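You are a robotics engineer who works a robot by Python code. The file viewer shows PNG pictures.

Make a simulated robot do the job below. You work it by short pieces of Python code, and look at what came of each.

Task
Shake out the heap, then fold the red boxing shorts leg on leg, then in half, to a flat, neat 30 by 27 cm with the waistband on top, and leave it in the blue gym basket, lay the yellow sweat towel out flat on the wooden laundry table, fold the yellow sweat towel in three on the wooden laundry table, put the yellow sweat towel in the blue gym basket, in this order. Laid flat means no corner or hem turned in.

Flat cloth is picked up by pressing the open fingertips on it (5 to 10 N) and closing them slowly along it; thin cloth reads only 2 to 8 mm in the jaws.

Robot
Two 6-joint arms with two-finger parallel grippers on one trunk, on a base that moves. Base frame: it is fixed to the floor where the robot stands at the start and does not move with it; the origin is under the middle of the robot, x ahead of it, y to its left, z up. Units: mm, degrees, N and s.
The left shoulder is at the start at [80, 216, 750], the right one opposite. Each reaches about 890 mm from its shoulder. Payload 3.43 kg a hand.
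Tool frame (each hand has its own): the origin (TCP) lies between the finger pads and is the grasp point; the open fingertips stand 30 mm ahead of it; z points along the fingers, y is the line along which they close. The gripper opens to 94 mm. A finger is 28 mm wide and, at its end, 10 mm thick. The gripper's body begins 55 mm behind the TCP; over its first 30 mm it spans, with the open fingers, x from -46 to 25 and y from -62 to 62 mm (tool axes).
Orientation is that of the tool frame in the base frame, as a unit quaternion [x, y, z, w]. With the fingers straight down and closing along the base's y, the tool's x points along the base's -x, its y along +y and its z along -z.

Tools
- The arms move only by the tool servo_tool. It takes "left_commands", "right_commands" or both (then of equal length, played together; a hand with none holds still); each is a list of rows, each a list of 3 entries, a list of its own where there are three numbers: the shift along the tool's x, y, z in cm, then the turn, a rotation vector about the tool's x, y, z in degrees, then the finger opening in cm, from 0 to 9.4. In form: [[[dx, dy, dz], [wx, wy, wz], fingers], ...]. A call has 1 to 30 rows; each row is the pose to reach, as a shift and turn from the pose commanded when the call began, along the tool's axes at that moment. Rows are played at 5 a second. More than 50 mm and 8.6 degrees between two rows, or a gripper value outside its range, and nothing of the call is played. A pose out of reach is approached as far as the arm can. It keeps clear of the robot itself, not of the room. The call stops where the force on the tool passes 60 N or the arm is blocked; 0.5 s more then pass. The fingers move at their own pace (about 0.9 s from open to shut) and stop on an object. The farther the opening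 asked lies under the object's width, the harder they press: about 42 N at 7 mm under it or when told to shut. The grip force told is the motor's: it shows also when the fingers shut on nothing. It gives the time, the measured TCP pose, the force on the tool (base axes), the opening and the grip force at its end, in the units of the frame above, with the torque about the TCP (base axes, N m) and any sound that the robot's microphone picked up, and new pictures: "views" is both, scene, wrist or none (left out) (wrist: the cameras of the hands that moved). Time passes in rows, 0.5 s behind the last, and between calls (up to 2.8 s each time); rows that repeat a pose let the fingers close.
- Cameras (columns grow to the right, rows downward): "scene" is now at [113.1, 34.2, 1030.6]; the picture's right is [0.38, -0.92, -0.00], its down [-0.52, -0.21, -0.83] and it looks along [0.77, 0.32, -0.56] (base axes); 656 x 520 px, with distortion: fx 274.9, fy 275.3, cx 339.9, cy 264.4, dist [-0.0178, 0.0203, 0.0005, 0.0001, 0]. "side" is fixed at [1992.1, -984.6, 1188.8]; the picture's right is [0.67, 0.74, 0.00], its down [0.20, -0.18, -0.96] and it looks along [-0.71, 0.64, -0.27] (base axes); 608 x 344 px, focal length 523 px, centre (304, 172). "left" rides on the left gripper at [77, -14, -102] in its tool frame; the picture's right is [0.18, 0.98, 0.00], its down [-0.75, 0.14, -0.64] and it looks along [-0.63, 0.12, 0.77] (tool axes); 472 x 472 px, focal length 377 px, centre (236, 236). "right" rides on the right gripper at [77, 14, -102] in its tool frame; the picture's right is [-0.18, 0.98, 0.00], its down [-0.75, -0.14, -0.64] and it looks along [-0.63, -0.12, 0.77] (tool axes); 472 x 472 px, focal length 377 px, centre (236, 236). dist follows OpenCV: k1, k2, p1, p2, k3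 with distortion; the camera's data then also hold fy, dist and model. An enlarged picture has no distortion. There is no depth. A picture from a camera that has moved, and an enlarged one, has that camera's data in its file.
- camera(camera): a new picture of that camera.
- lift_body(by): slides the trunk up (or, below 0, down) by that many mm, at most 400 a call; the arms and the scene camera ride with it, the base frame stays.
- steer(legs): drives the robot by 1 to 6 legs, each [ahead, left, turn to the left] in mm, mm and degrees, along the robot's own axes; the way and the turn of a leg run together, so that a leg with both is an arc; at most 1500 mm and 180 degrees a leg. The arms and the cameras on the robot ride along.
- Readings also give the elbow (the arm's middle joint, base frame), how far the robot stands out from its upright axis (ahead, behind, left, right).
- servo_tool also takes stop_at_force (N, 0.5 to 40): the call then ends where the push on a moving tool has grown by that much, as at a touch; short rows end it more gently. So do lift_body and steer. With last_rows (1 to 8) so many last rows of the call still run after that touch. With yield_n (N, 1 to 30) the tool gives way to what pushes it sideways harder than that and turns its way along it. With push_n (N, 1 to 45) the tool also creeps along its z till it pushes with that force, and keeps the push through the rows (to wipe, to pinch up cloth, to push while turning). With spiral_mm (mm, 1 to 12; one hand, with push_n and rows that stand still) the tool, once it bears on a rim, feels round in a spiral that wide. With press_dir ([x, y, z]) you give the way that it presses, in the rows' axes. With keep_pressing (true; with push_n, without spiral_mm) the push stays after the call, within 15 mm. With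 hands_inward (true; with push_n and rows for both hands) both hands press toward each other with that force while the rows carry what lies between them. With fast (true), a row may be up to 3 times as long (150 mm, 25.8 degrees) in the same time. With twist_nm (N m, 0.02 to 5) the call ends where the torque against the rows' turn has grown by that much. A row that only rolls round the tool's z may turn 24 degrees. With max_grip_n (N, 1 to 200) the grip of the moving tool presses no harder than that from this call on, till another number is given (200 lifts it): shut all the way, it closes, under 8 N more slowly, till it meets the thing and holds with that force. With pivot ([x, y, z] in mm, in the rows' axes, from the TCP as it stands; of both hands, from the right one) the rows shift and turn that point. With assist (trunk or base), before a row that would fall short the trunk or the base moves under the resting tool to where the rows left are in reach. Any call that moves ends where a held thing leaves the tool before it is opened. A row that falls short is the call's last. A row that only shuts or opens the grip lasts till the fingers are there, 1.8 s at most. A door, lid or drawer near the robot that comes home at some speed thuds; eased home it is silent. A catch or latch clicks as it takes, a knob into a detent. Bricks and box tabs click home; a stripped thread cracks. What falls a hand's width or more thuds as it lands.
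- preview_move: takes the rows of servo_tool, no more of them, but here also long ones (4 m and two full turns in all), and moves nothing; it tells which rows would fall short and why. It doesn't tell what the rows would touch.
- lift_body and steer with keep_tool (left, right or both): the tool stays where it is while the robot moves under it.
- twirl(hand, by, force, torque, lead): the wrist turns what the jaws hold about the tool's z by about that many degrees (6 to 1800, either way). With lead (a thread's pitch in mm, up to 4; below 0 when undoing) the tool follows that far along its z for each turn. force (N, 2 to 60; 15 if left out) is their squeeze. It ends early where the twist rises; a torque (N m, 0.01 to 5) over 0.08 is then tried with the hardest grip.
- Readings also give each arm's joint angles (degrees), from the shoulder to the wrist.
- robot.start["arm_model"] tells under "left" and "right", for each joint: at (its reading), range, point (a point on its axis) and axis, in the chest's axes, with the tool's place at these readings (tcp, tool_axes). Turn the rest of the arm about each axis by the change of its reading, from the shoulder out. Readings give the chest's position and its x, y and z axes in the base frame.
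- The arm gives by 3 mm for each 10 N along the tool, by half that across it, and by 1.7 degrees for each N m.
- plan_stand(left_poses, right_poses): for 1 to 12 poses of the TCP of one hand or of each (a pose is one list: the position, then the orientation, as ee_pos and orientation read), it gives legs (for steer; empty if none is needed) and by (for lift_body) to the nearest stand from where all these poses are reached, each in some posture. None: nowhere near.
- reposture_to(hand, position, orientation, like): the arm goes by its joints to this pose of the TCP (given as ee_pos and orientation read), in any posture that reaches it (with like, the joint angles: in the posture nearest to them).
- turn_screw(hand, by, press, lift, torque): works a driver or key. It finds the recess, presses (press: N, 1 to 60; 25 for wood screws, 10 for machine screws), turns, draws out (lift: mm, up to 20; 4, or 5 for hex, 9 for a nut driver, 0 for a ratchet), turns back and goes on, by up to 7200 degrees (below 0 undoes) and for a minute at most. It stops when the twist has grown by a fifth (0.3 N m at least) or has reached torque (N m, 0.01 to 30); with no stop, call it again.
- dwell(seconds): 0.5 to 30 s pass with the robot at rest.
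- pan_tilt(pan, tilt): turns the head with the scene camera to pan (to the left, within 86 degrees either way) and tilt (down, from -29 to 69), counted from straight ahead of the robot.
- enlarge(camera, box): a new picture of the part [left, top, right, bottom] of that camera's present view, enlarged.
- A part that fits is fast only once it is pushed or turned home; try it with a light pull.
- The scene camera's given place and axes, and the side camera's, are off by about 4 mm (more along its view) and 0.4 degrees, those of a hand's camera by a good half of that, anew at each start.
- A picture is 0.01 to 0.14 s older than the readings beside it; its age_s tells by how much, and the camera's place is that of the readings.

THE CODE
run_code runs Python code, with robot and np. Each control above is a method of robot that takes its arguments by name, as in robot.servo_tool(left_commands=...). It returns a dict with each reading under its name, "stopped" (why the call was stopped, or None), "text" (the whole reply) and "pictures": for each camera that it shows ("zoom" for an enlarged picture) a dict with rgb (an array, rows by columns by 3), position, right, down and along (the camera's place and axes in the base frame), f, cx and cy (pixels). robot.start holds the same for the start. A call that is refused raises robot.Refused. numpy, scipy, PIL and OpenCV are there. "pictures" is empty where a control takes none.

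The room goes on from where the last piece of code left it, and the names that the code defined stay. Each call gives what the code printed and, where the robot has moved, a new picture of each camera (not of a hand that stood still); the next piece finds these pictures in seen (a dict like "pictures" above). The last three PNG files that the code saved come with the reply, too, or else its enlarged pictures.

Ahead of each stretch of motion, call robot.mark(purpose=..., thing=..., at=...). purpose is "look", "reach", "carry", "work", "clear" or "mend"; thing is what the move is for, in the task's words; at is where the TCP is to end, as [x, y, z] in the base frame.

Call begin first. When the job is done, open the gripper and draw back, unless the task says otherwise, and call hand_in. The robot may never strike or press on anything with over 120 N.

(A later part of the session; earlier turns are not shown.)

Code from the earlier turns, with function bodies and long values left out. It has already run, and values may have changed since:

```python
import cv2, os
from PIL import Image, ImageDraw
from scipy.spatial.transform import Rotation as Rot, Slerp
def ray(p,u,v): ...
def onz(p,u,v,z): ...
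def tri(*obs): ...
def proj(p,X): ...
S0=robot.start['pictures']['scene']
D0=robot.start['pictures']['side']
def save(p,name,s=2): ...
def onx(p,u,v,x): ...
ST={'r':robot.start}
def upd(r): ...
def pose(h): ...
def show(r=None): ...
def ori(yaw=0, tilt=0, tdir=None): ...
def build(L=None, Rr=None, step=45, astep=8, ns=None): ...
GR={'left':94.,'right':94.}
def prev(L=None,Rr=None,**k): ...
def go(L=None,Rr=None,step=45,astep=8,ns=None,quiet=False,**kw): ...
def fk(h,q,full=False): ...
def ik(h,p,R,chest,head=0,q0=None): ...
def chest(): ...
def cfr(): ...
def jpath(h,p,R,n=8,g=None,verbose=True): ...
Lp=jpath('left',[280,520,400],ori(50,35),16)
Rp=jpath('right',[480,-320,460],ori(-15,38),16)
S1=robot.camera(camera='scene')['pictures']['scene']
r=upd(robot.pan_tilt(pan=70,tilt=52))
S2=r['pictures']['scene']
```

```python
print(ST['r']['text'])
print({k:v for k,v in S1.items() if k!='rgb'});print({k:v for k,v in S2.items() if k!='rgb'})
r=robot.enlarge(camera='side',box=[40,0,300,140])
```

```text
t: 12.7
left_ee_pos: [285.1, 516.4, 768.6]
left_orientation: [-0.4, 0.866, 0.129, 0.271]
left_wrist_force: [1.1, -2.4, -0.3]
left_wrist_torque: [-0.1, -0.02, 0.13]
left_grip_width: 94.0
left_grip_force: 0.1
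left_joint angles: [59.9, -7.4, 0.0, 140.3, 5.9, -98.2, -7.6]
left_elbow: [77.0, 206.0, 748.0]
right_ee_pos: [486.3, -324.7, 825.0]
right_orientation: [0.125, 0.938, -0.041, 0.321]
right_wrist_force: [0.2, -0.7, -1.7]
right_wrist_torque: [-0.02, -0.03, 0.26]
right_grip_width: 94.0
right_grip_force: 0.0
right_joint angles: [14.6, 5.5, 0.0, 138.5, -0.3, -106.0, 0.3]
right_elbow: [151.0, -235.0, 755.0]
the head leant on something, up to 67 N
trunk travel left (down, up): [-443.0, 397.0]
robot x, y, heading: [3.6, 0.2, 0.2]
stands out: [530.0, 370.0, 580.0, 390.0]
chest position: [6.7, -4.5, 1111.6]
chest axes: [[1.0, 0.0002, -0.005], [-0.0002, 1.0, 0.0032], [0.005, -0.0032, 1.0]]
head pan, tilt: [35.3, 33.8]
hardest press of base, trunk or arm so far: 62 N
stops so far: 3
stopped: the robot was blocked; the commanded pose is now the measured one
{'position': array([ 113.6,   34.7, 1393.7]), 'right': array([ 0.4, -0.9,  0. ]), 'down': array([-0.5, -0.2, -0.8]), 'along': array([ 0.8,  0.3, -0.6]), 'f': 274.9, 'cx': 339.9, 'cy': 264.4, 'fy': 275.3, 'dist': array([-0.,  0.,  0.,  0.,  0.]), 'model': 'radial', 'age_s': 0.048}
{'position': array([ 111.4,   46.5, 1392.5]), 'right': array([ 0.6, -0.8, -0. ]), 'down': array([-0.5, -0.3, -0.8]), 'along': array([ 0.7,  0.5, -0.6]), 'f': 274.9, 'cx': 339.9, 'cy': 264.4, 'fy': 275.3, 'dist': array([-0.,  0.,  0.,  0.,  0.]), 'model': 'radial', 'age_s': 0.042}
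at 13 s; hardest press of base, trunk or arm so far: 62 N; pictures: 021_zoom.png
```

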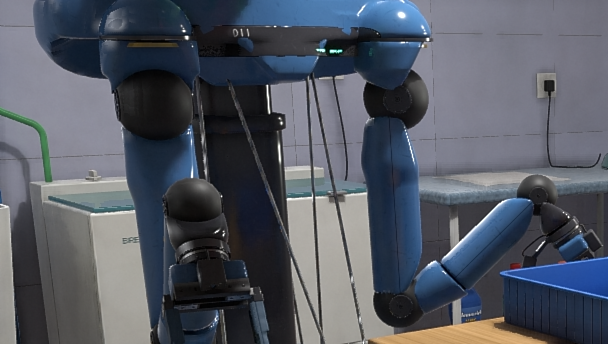

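```python
robot.mark(purpose='mend',thing='head clear of the hanging laundry',at=[285,516,650])
r=upd(robot.lift_body(by=-120));print(r['text'])
if not r['stopped']:
    robot.mark(purpose='look',thing='laundry hanging overhead',at=[285,516,650])
    r=upd(robot.pan_tilt(pan=50,tilt=-20));S3=r['pictures']['scene'];print(r['text'][-400:])
    save(S3,'a.png')
```

```text
t: 14.8
left_ee_pos: [280.0, 519.7, 649.2]
left_orientation: [-0.401, 0.865, 0.125, 0.273]
left_wrist_force: [1.0, -3.1, 0.2]
left_wrist_torque: [0.23, -0.08, 0.01]
left_grip_width: 94.0
left_grip_force: 0.1
left_joint angles: [60.0, -7.3, 0.0, 140.4, 6.1, -98.5, -7.5]
left_elbow: [75.0, 207.0, 628.0]
right_ee_pos: [480.8, -321.0, 709.6]
right_orientation: [0.124, 0.937, -0.043, 0.324]
right_wrist_force: [-0.2, -1.3, 0.5]
right_wrist_torque: [0.13, -0.1, 0.25]
right_grip_width: 94.0
right_grip_force: 0.0
right_joint angles: [14.6, 5.6, 0.0, 138.7, -0.3, -106.1, 0.3]
right_elbow: [150.0, -234.0, 635.0]
trunk travel left (down, up): [-323.0, 517.0]
robot x, y, heading: [-0.4, -1.4, 0.1]
stands out: [520.0, 380.0, 580.0, 380.0]
chest position: [-0.1, -0.0, 991.6]
chest axes: [[1.0, 0.0, 0.0002], [0.0, 1.0, 0.0], [-0.0002, 0.0, 1.0]]
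head pan, tilt: [34.0, 33.9]
hardest press of base, trunk or arm so far: 62 N
stops so far: 3
, 5.6, 0.0, 138.6, -0.3, -106.0, 0.3]
right_elbow: [150.0, -234.0, 635.0]
trunk travel left (down, up): [-323.0, 517.0]
robot x, y, heading: [-0.4, -1.4, 0.1]
stands out: [520.0, 380.0, 580.0, 380.0]
chest position: [0.1, -0.0, 991.5]
chest axes: [[1.0, 0.0, -0.0001], [0.0, 1.0, 0.0], [0.0001, 0.0, 1.0]]
head pan, tilt: [50.0, -20.0]
hardest press of base, trunk or arm so far: 62 N
stops so far: 3
at 16 s; hardest press of base, trunk or arm so far: 62 N; pictures: scene, right, left, side, a.png
```

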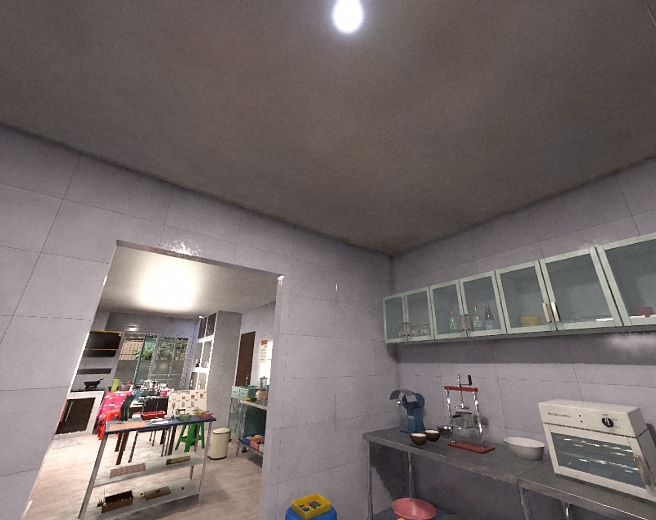

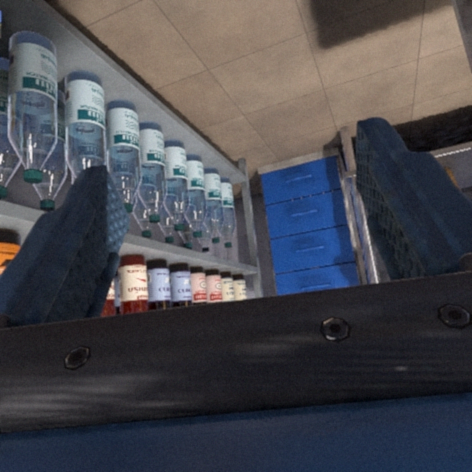

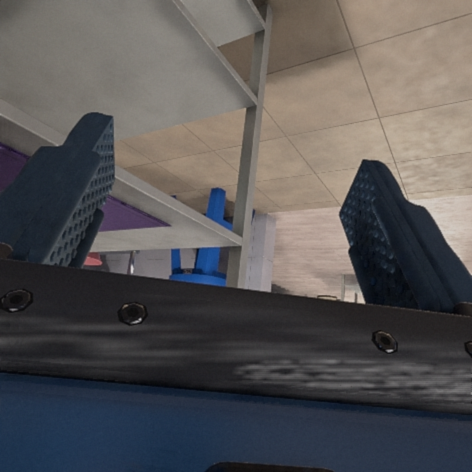

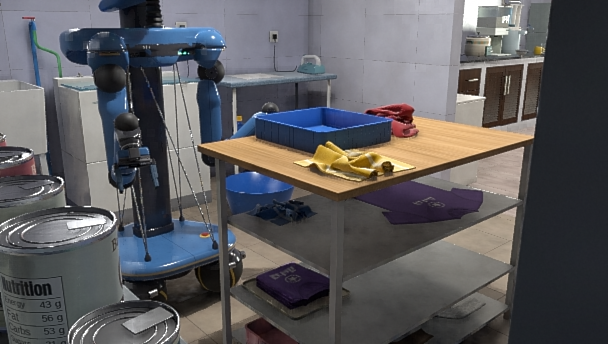

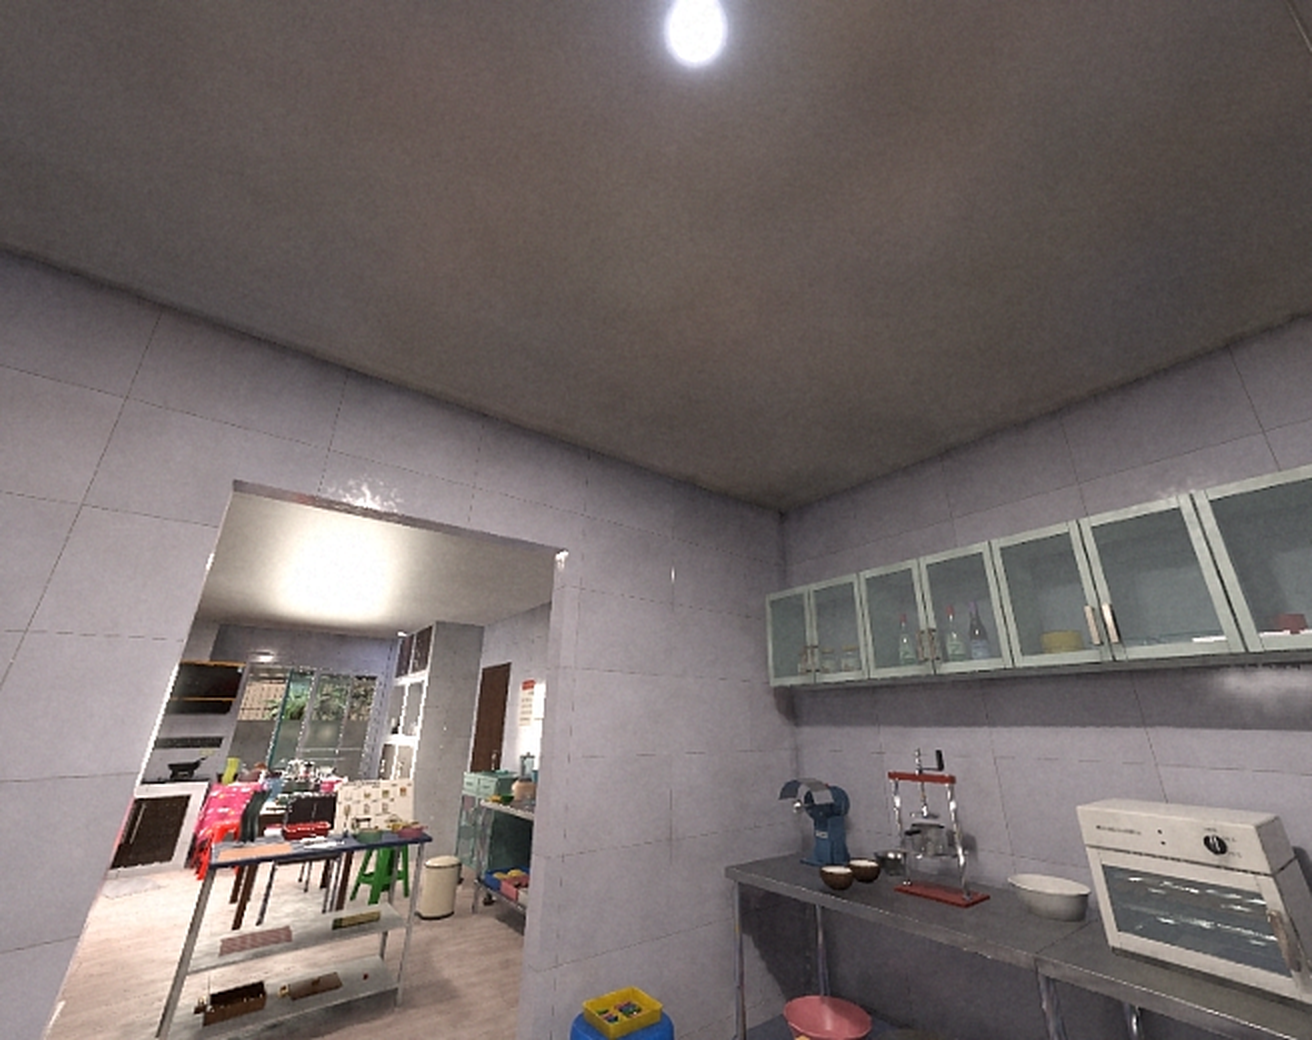

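```python
z=robot.enlarge(camera='side',box=[200,140,340,260])['pictures']['zoom']
im=Image.fromarray(z['rgb']);d=ImageDraw.Draw(im)
for x in range(-800,401,200):
    for y in range(400,1401,200):
        u,v=proj(z,[x,y,0])[0];d.ellipse([u-2,v-2,u+2,v+2],fill='red');d.text((u+2,v-10),f'{x//100},{y//100}',fill='yellow')
im.resize((im.width*2,im.height*2),Image.LANCZOS).save('a.png')
def top(p,z,x0=400,x1=1200,y0=-150,y1=1050,s=1.0,name=None,grid=100):
    xs=np.arange(x1,x0,-1/s);ys=np.arange(y1,y0,-1/s);X,Y=np.meshgrid(xs,ys,indexing='ij')
    uv=proj(p,np.stack([X.ravel(),Y.ravel(),np.full(X.size,z)],1)).astype(np.float32)
    img=cv2.remap(p['rgb'],uv[:,0].reshape(X.shape),uv[:,1].reshape(X.shape),cv2.INTER_CUBIC)
    im=Image.fromarray(img);d=ImageDraw.Draw(im,'RGBA')
    if grid:
        for x in range(int(np.ceil(x0/grid))*grid,int(x1)+1,grid):
            d.line([0,(x1-x)*s,im.width,(x1-x)*s],fill=(255,255,255,70));d.text((2,(x1-x)*s),str(x),fill=(255,255,255,255))
        for y in range(int(np.ceil(y0/grid))*grid,int(y1)+1,grid):
            d.line([(y1-y)*s,0,(y1-y)*s,im.height],fill=(255,255,255,70));d.text(((y1-y)*s+2,2),str(y),fill=(255,255,255,255))
    if name: im.save(name)
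    return img
top(S1,783,name='b.png');
```

```text
at 16 s; hardest press of base, trunk or arm so far: 62 N; pictures: a.png, b.png
```

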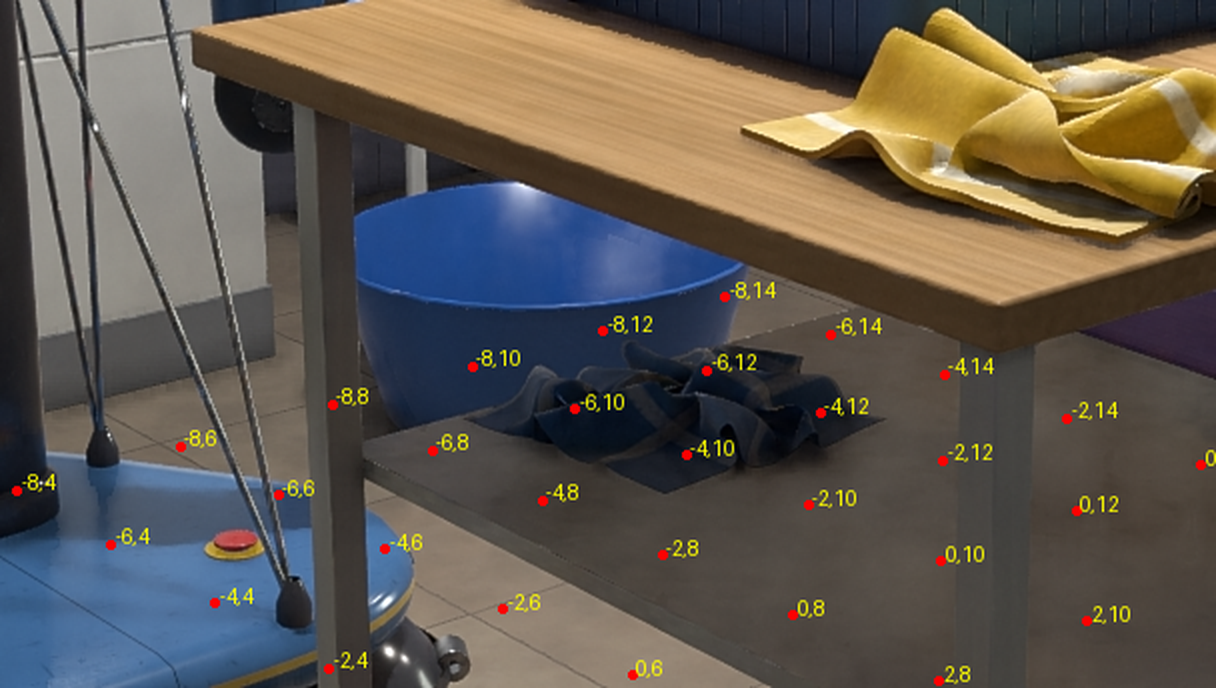

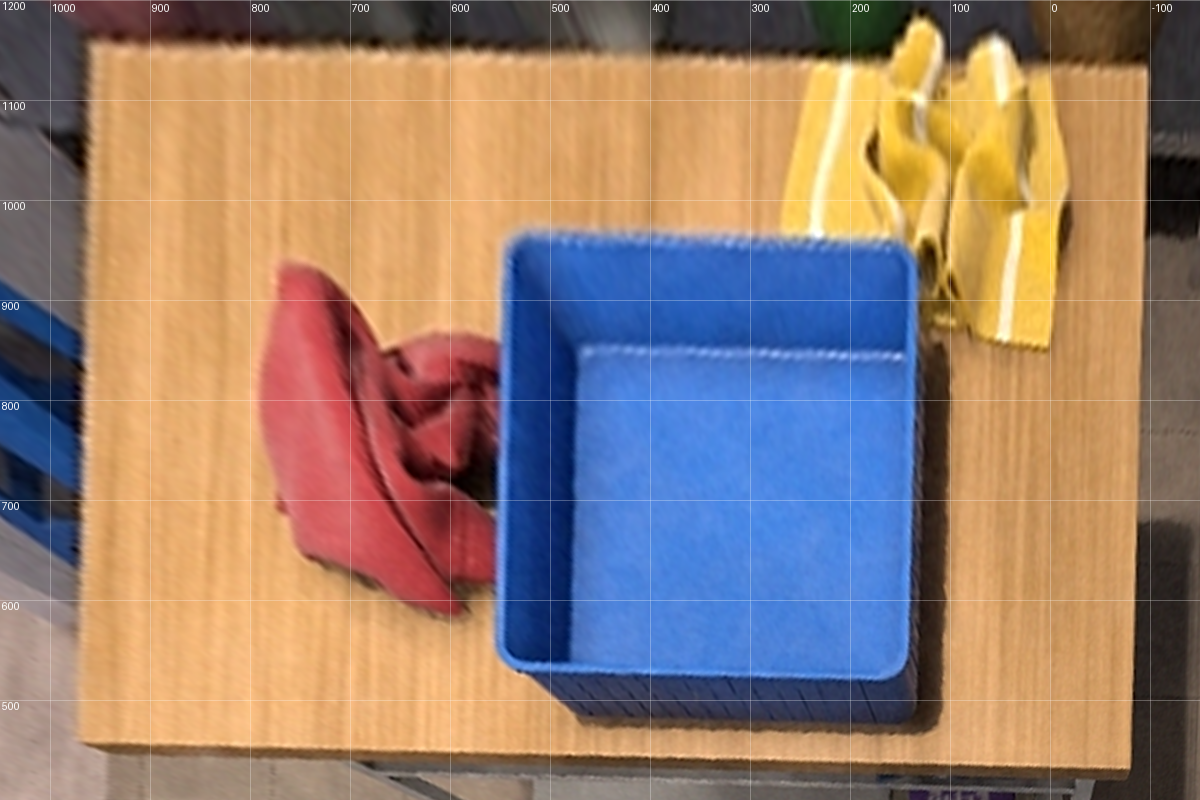

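```python
robot.mark(purpose='reach',thing='red boxing shorts',at=[400,1200,970])
r=go(None,jpath('right',[280,-510,690],ori(-50,40),7))
assert not r['stopped']
r=upd(robot.steer(legs=[[10,430,0]]));show();assert not r['stopped']
r=upd(robot.pan_tilt(pan=0,tilt=55));assert not r['stopped']
r=upd(robot.lift_body(by=310));show();assert not r['stopped']
S4=robot.camera(camera='scene')['pictures']['scene']
r=upd(robot.steer(legs=[[100,240,0]]));show()
S5=r['pictures']['scene'];save(S5,'a.png');print(r['text'][-420:])
```

```text
right q1 [  59.4   -6.9    0.   147.     6.  -100.4   -6.1] err 0.0
t 18.2 stopped None base [-0.4, -1.4, 0.1] chest [0.0, -0.0, 991.6]
  left [279.9, 519.6, 648.7] z [0.37, 0.44, -0.82] y [-0.76, 0.65, -0.0] F [0.3, -2.1, -0.6] grip 94.0 0.1 q [60.0, -7.4, 0.0, 140.4, 6.1, -98.4, -7.5]
  right [279.6, -511.5, 689.3] z [0.41, -0.49, -0.77] y [0.77, 0.64, 0.0] F [0.9, -0.4, -1.4] grip 94.0 0.0 q [59.6, -6.6, 0.0, 146.7, 6.4, -100.8, -6.1]
t 21.0 stopped None base [10.5, 428.4, -0.0] chest [9.7, 428.6, 991.5]
  left [289.2, 948.7, 649.0] z [0.37, 0.44, -0.82] y [-0.76, 0.65, -0.0] F [0.3, -2.0, 0.4] grip 94.0 0.1 q [60.0, -7.4, 0.0, 140.3, 6.1, -98.4, -7.5]
  right [290.2, -81.9, 688.5] z [0.41, -0.49, -0.77] y [0.76, 0.65, 0.0] F [0.1, -0.7, 0.5] grip 94.0 0.1 q [59.4, -6.7, 0.0, 146.7, 6.2, -100.6, -6.1]
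t 27.0 stopped None base [10.4, 428.6, -0.0] chest [9.2, 429.5, 1301.5]
  left [288.8, 949.1, 957.7] z [0.37, 0.44, -0.82] y [-0.76, 0.65, -0.0] F [0.2, -3.2, -0.5] grip 94.0 0.1 q [60.0, -7.5, 0.0, 140.3, 6.0, -98.2, -7.5]
  right [290.3, -81.0, 997.9] z [0.41, -0.49, -0.77] y [0.76, 0.65, 0.0] F [0.9, 0.0, -1.2] grip 94.0 0.1 q [59.3, -6.8, 0.0, 146.6, 6.1, -100.4, -6.1]
t 29.0 stopped None base [111.5, 667.2, 0.0] chest [111.1, 661.5, 1301.3]
  left [390.3, 1182.2, 959.8] z [0.37, 0.44, -0.82] y [-0.76, 0.65, -0.0] F [0.0, -1.9, 0.2] grip 94.0 0.0 q [60.0, -7.4, 0.0, 140.4, 6.0, -98.4, -7.5]
  right [392.8, 151.5, 997.7] z [0.41, -0.49, -0.77] y [0.76, 0.65, 0.0] F [0.1, -1.1, -0.3] grip 94.0 0.1 q [59.4, -6.6, 0.0, 146.6, 6.2, -100.6, -6.1]
9.4, -6.6, 0.0, 146.6, 6.2, -100.6, -6.1]
right_elbow: [190.0, 453.0, 937.0]
trunk travel left (down, up): [-633.0, 207.0]
robot x, y, heading: [111.5, 667.2, 0.0]
stands out: [340.0, 400.0, 580.0, 570.0]
chest position: [111.1, 661.5, 1301.3]
chest axes: [[1.0, 0.002, 0.0009], [-0.002, 1.0, 0.0025], [-0.0009, -0.0025, 1.0]]
head pan, tilt: [-0.1, 55.1]
hardest press of base, trunk or arm so far: 62 N
stops so far: 3
at 29 s; hardest press of base, trunk or arm so far: 62 N; pictures: scene, right, left, side, a.png
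```

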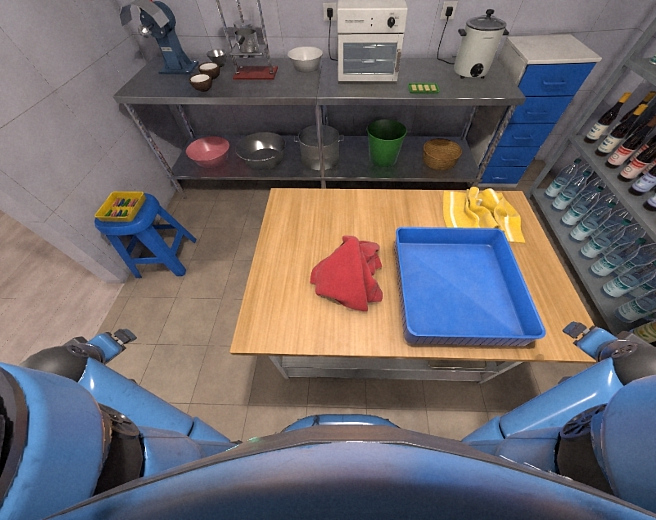

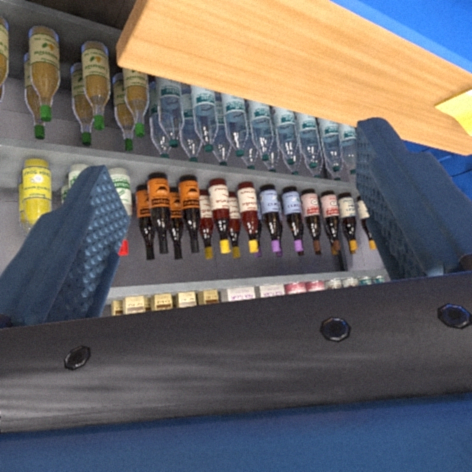

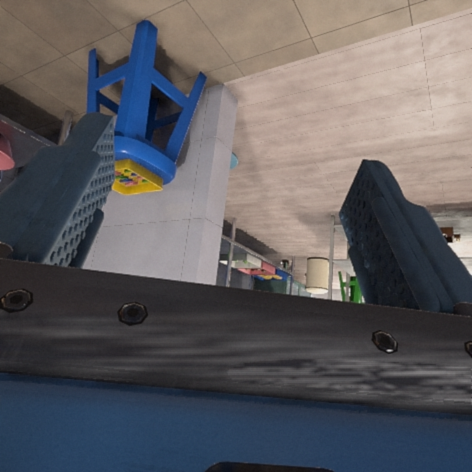

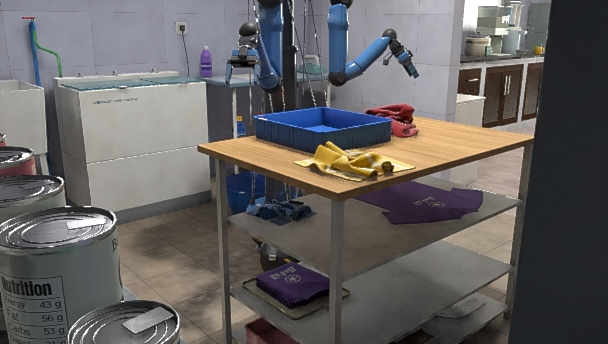

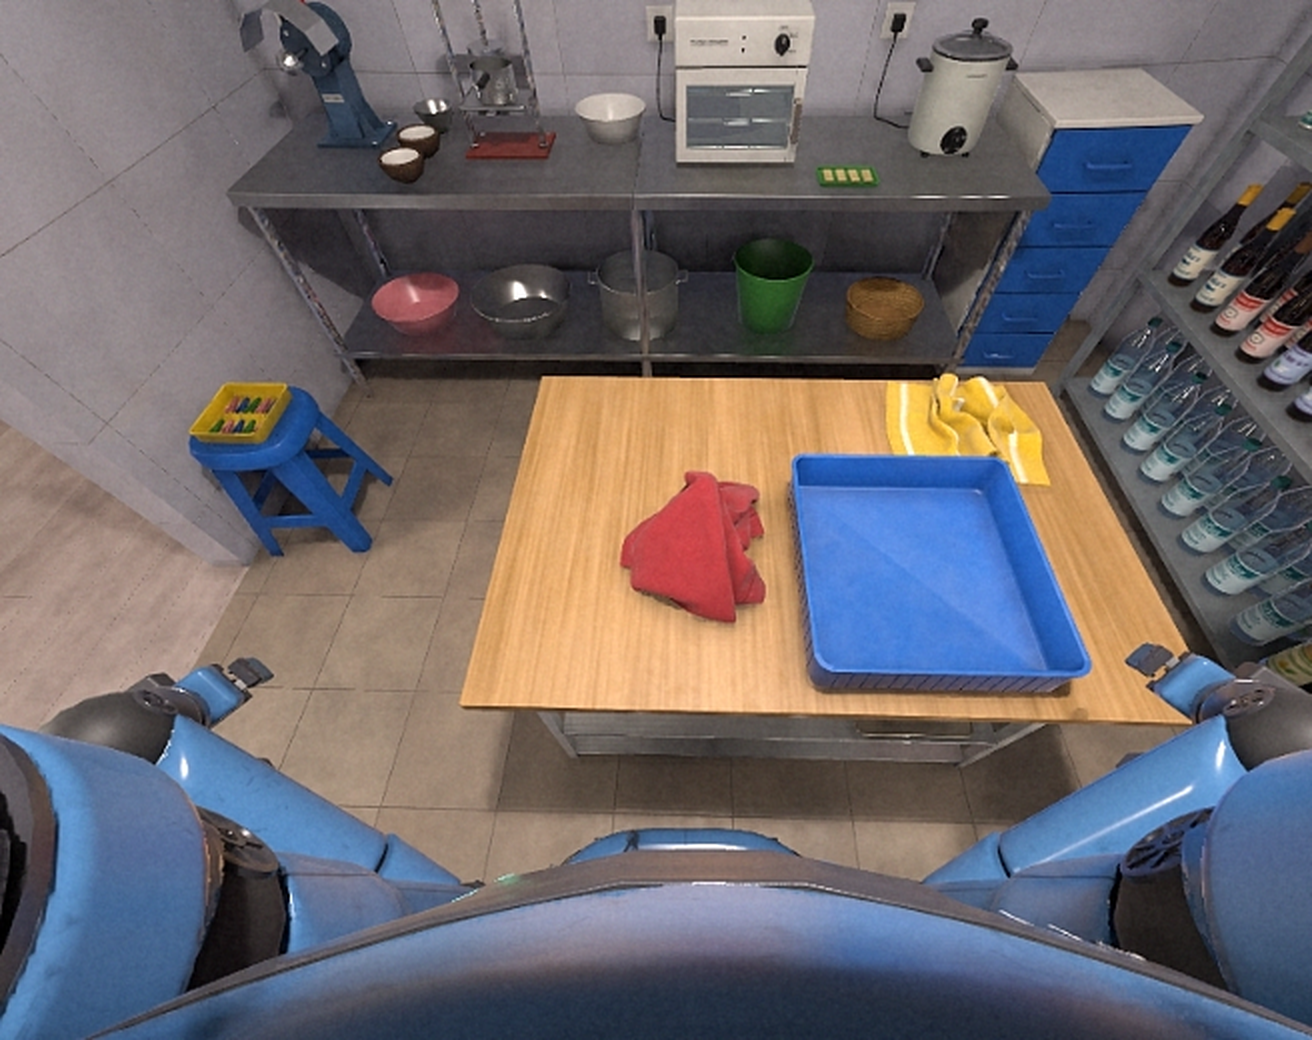

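```python
def zoom(cam,box):
    return robot.enlarge(camera=cam,box=[int(b) for b in box])['pictures']['zoom']
def annot(p,name,s=2,step=50):
    im=Image.fromarray(p['rgb']).resize((p['rgb'].shape[1]*s,p['rgb'].shape[0]*s),Image.LANCZOS);im.save(name)
Z1=zoom('scene',[295,228,405,316]);save(Z1,'a.png',1.5)
Z2=zoom('side',[345,90,445,146]);save(Z2,'b.png',1.5)
im=Image.fromarray(S4['rgb']).crop((220,210,340,320)).resize((840,770),Image.BICUBIC);im.save('c.png')
```

```text
at 29 s; hardest press of base, trunk or arm so far: 62 N; pictures: a.png, b.png, c.png
```

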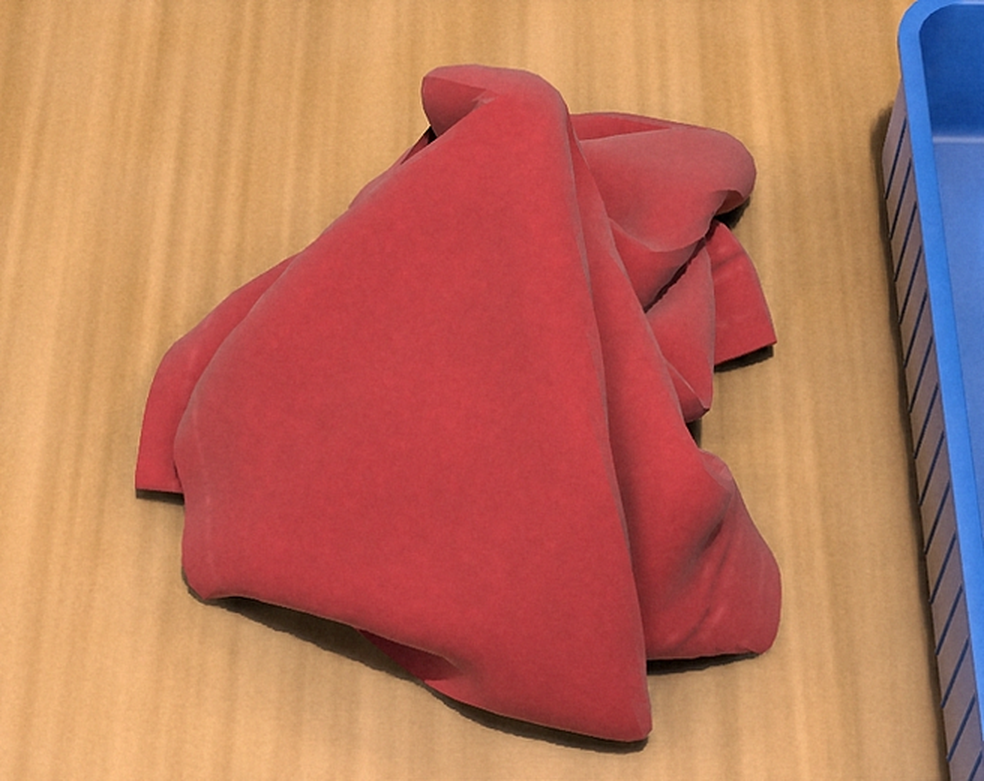

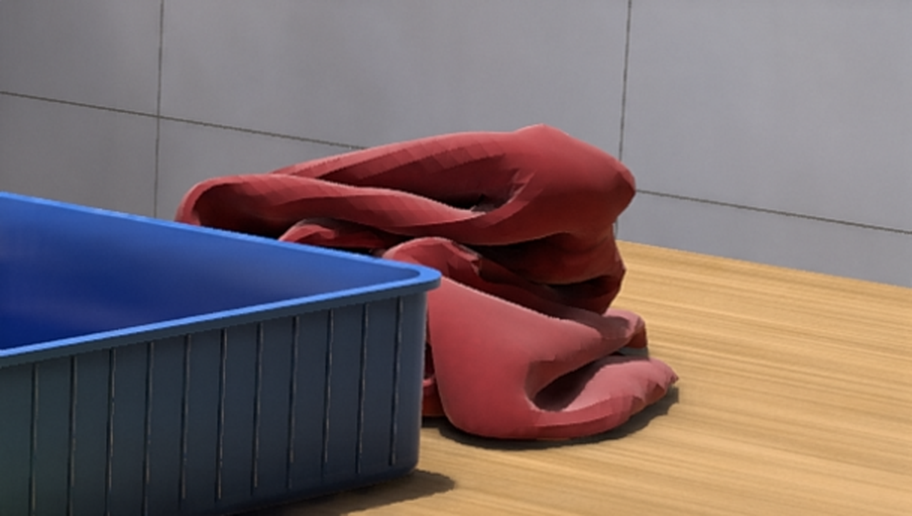

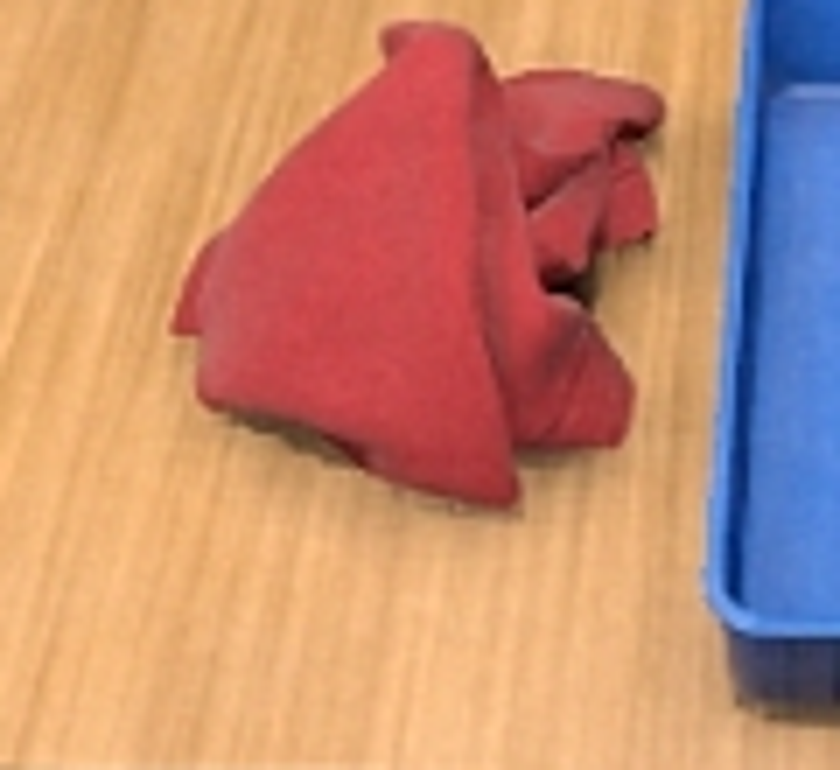

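```python
def avgzoom(cam,box,n=4):
    ps=[zoom(cam,box) for _ in range(n)];p=dict(ps[0]);p['rgb']=np.mean([q['rgb'].astype(float) for q in ps],0).astype(np.uint8);return p
def enh(p,name,s=2,gain=5,sig=12,crop=None):
    g=p['rgb'].astype(np.float32).sum(2)/3;g=cv2.GaussianBlur(g,(0,0),0.9)
    e=np.clip(128+gain*(g-cv2.GaussianBlur(g,(0,0),sig)),0,255).astype(np.uint8)
    im=Image.fromarray(e)
    if crop: im=im.crop(crop)
    im.resize((int(im.width*s),int(im.height*s)),Image.BICUBIC).save(name)
Z1=avgzoom('scene',[295,228,405,316]);enh(Z1,'a.png',2,9,8)
print(tri((Z1,500/1.5,85/1.5),(Z2,570/1.5,150/1.5)))
print('corner R',onz(Z1,775/1.5,343/1.5,787),'corner L',onz(Z1,137/1.5,490/1.5,787),'near',onz(Z1,645/1.5,738/1.5,795),'nearR',onz(Z1,770/1.5,650/1.5,795))
S5=robot.camera(camera='scene')['pictures']['scene']
top(S5,783,name='b.png');
```

```text
(array([784.5, 629.6, 888.4]), [3.3, 3.3])
corner R [739.1 521.1 787. ] corner L [674.3 759.5 787. ] near [571.7 580.6 795. ] nearR [604.8 535.6 795. ]
at 29 s; hardest press of base, trunk or arm so far: 62 N; pictures: a.png, b.png
```

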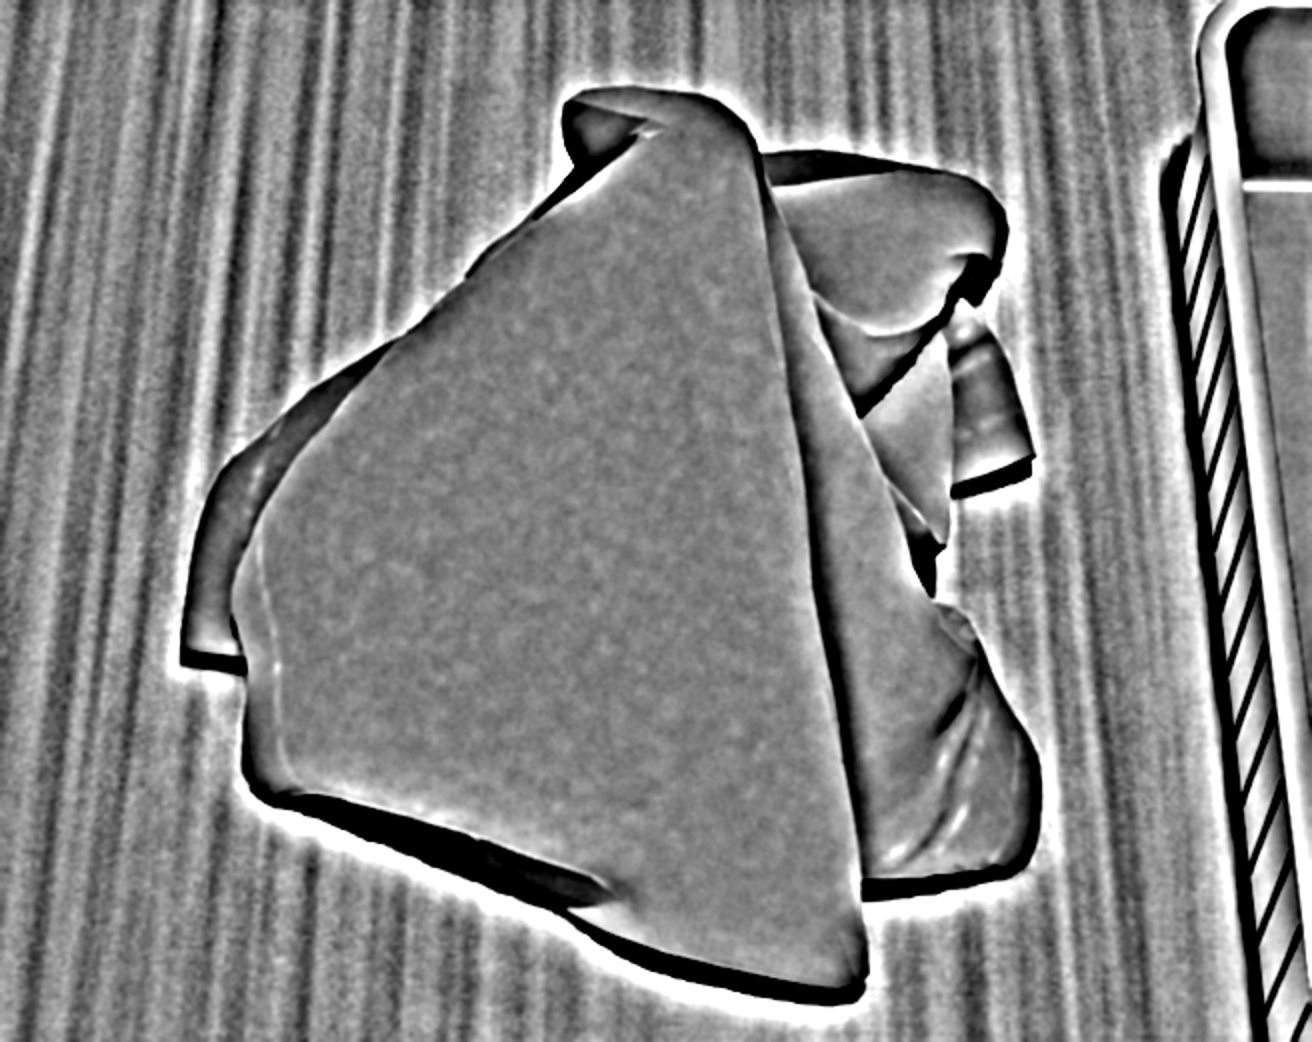

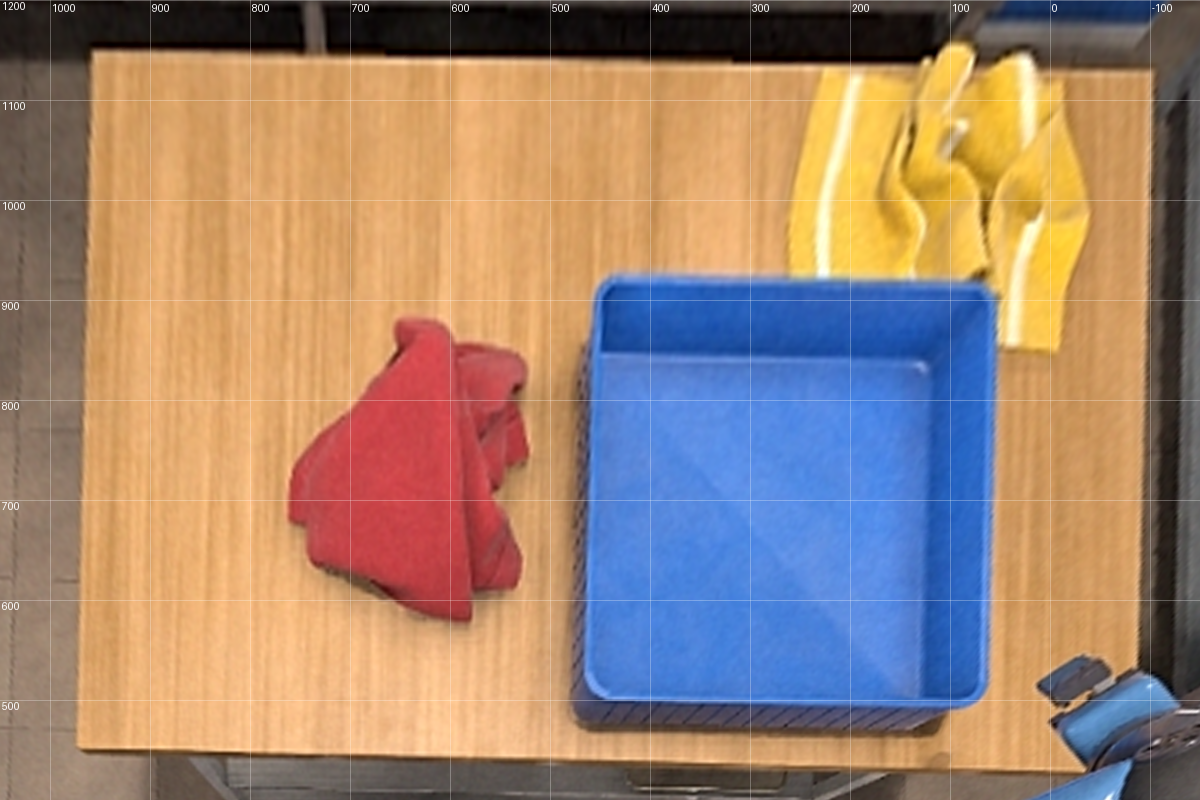

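```python
robot.mark(purpose='reach',thing='red boxing shorts',at=[620,555,930])
P=jpath('right',[620,555,930],ori(0,10),12,g=60)
r=go(None,P,views='wrist')
W1=r['pictures']['right'];save(W1,'a.png',2)
```

```text
right q1 [ -15.5   14.8    0.   111.9   -3.  -115.    13.9] err 15.1
t 32.6 stopped None base [111.7, 667.7, 0.0] chest [112.5, 665.0, 1301.3]
  left [391.3, 1185.1, 958.3] z [0.37, 0.44, -0.82] y [-0.76, 0.65, -0.0] F [0.9, -2.0, 0.2] grip 94.0 0.0 q [60.0, -7.4, 0.0, 140.4, 6.0, -98.4, -7.5]
  right [626.3, 528.2, 923.9] z [0.22, 0.0, -0.98] y [0.04, 1.0, 0.02] F [0.1, -0.7, -1.0] grip 62.8 0.1 q [-11.2, 13.8, 0.0, 114.1, -2.5, -115.3, 12.8]
  >> right hand out of reach, approached as far as the arm can: row 14 (row 14: joint 5 at its end (1 is at the shoulder); short by 8.0 mm and 1.0 degrees)
at 33 s; hardest press of base, trunk or arm so far: 62 N; pictures: scene, right, side, a.png
```

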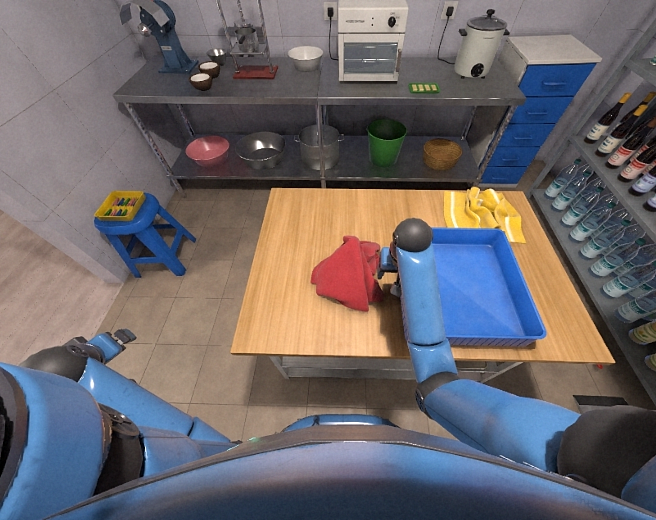

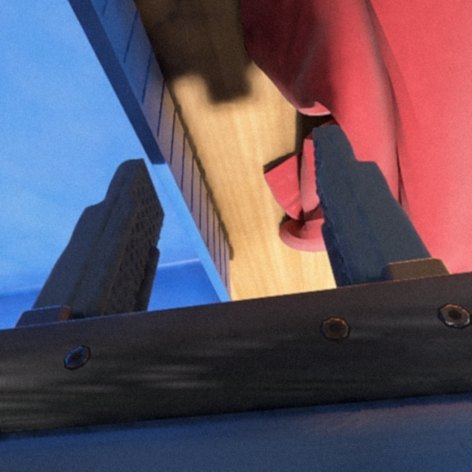

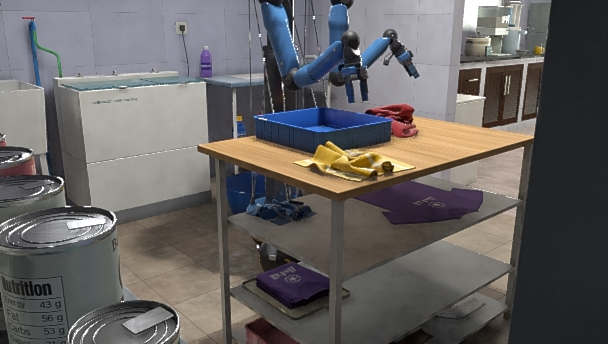

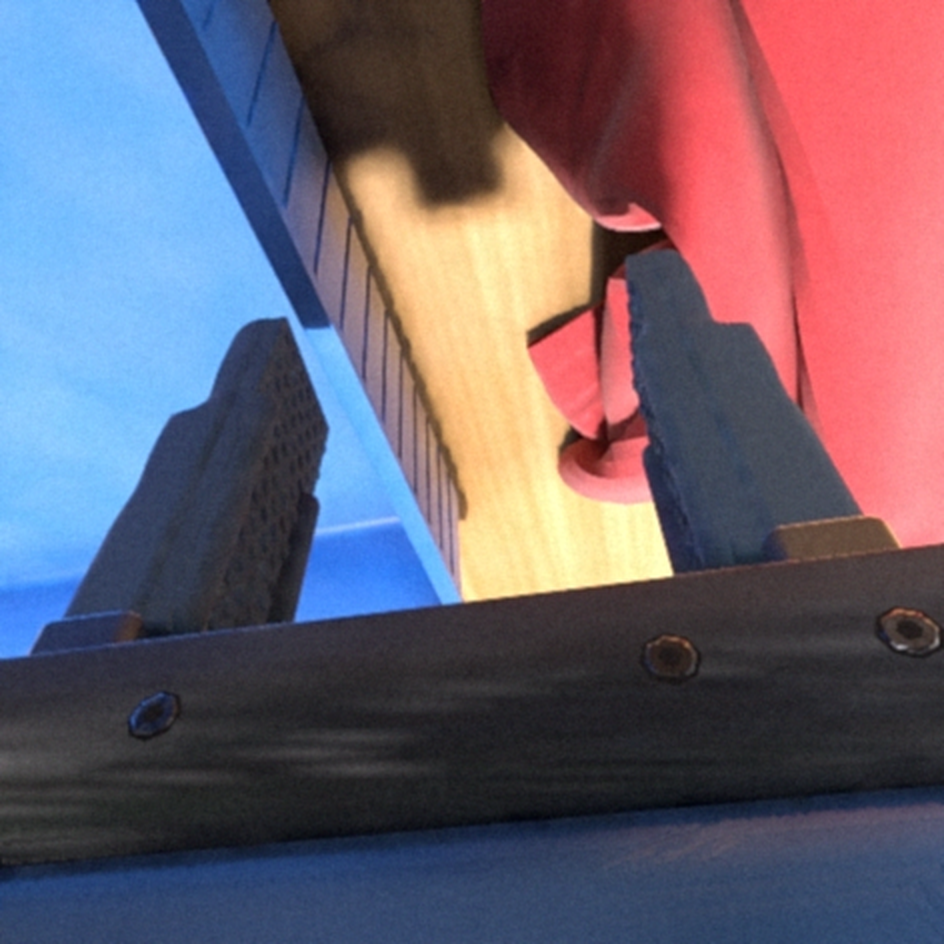

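```python
Zw=avgzoom('right',[220,0,400,180]);
g=(Zw['rgb']/255.)**0.6;Image.fromarray((g*255).astype(np.uint8)).rotate(180).resize((944,944),Image.BICUBIC).save('a.png')
Zw2=avgzoom('right',[240,130,370,260]);Image.fromarray(Zw2['rgb']).rotate(180).resize((944,944),Image.BICUBIC).save('b.png')
print('corner',tri((Z1,775/1.5,343/1.5),(W1,263.5,173)))
print('flap corner',tri((Z1,779/1.5,580/1.5),(W1,247,55)))
print('flap top',tri((Z1,715/1.5,455/1.5),(W1,312,113)))
print('mid tip',tri((Z1,708/1.5,410/1.5),(W1,305,137)))
Image.fromarray(S0['rgb']).crop((170,125,290,215)).resize((960,720),Image.BICUBIC).save('c.png')
```

```text
corner (array([721.2, 529.2, 808.4]), [4.6, 4.6])
flap corner (array([609.6, 539.1, 843.5]), [3.7, 3.7])
flap top (array([632.6, 561.4, 872.7]), [2.9, 2.9])
mid tip (array([667.2, 559.4, 845.6]), [3.6, 3.6])
at 33 s; hardest press of base, trunk or arm so far: 62 N; pictures: a.png, b.png, c.png
```

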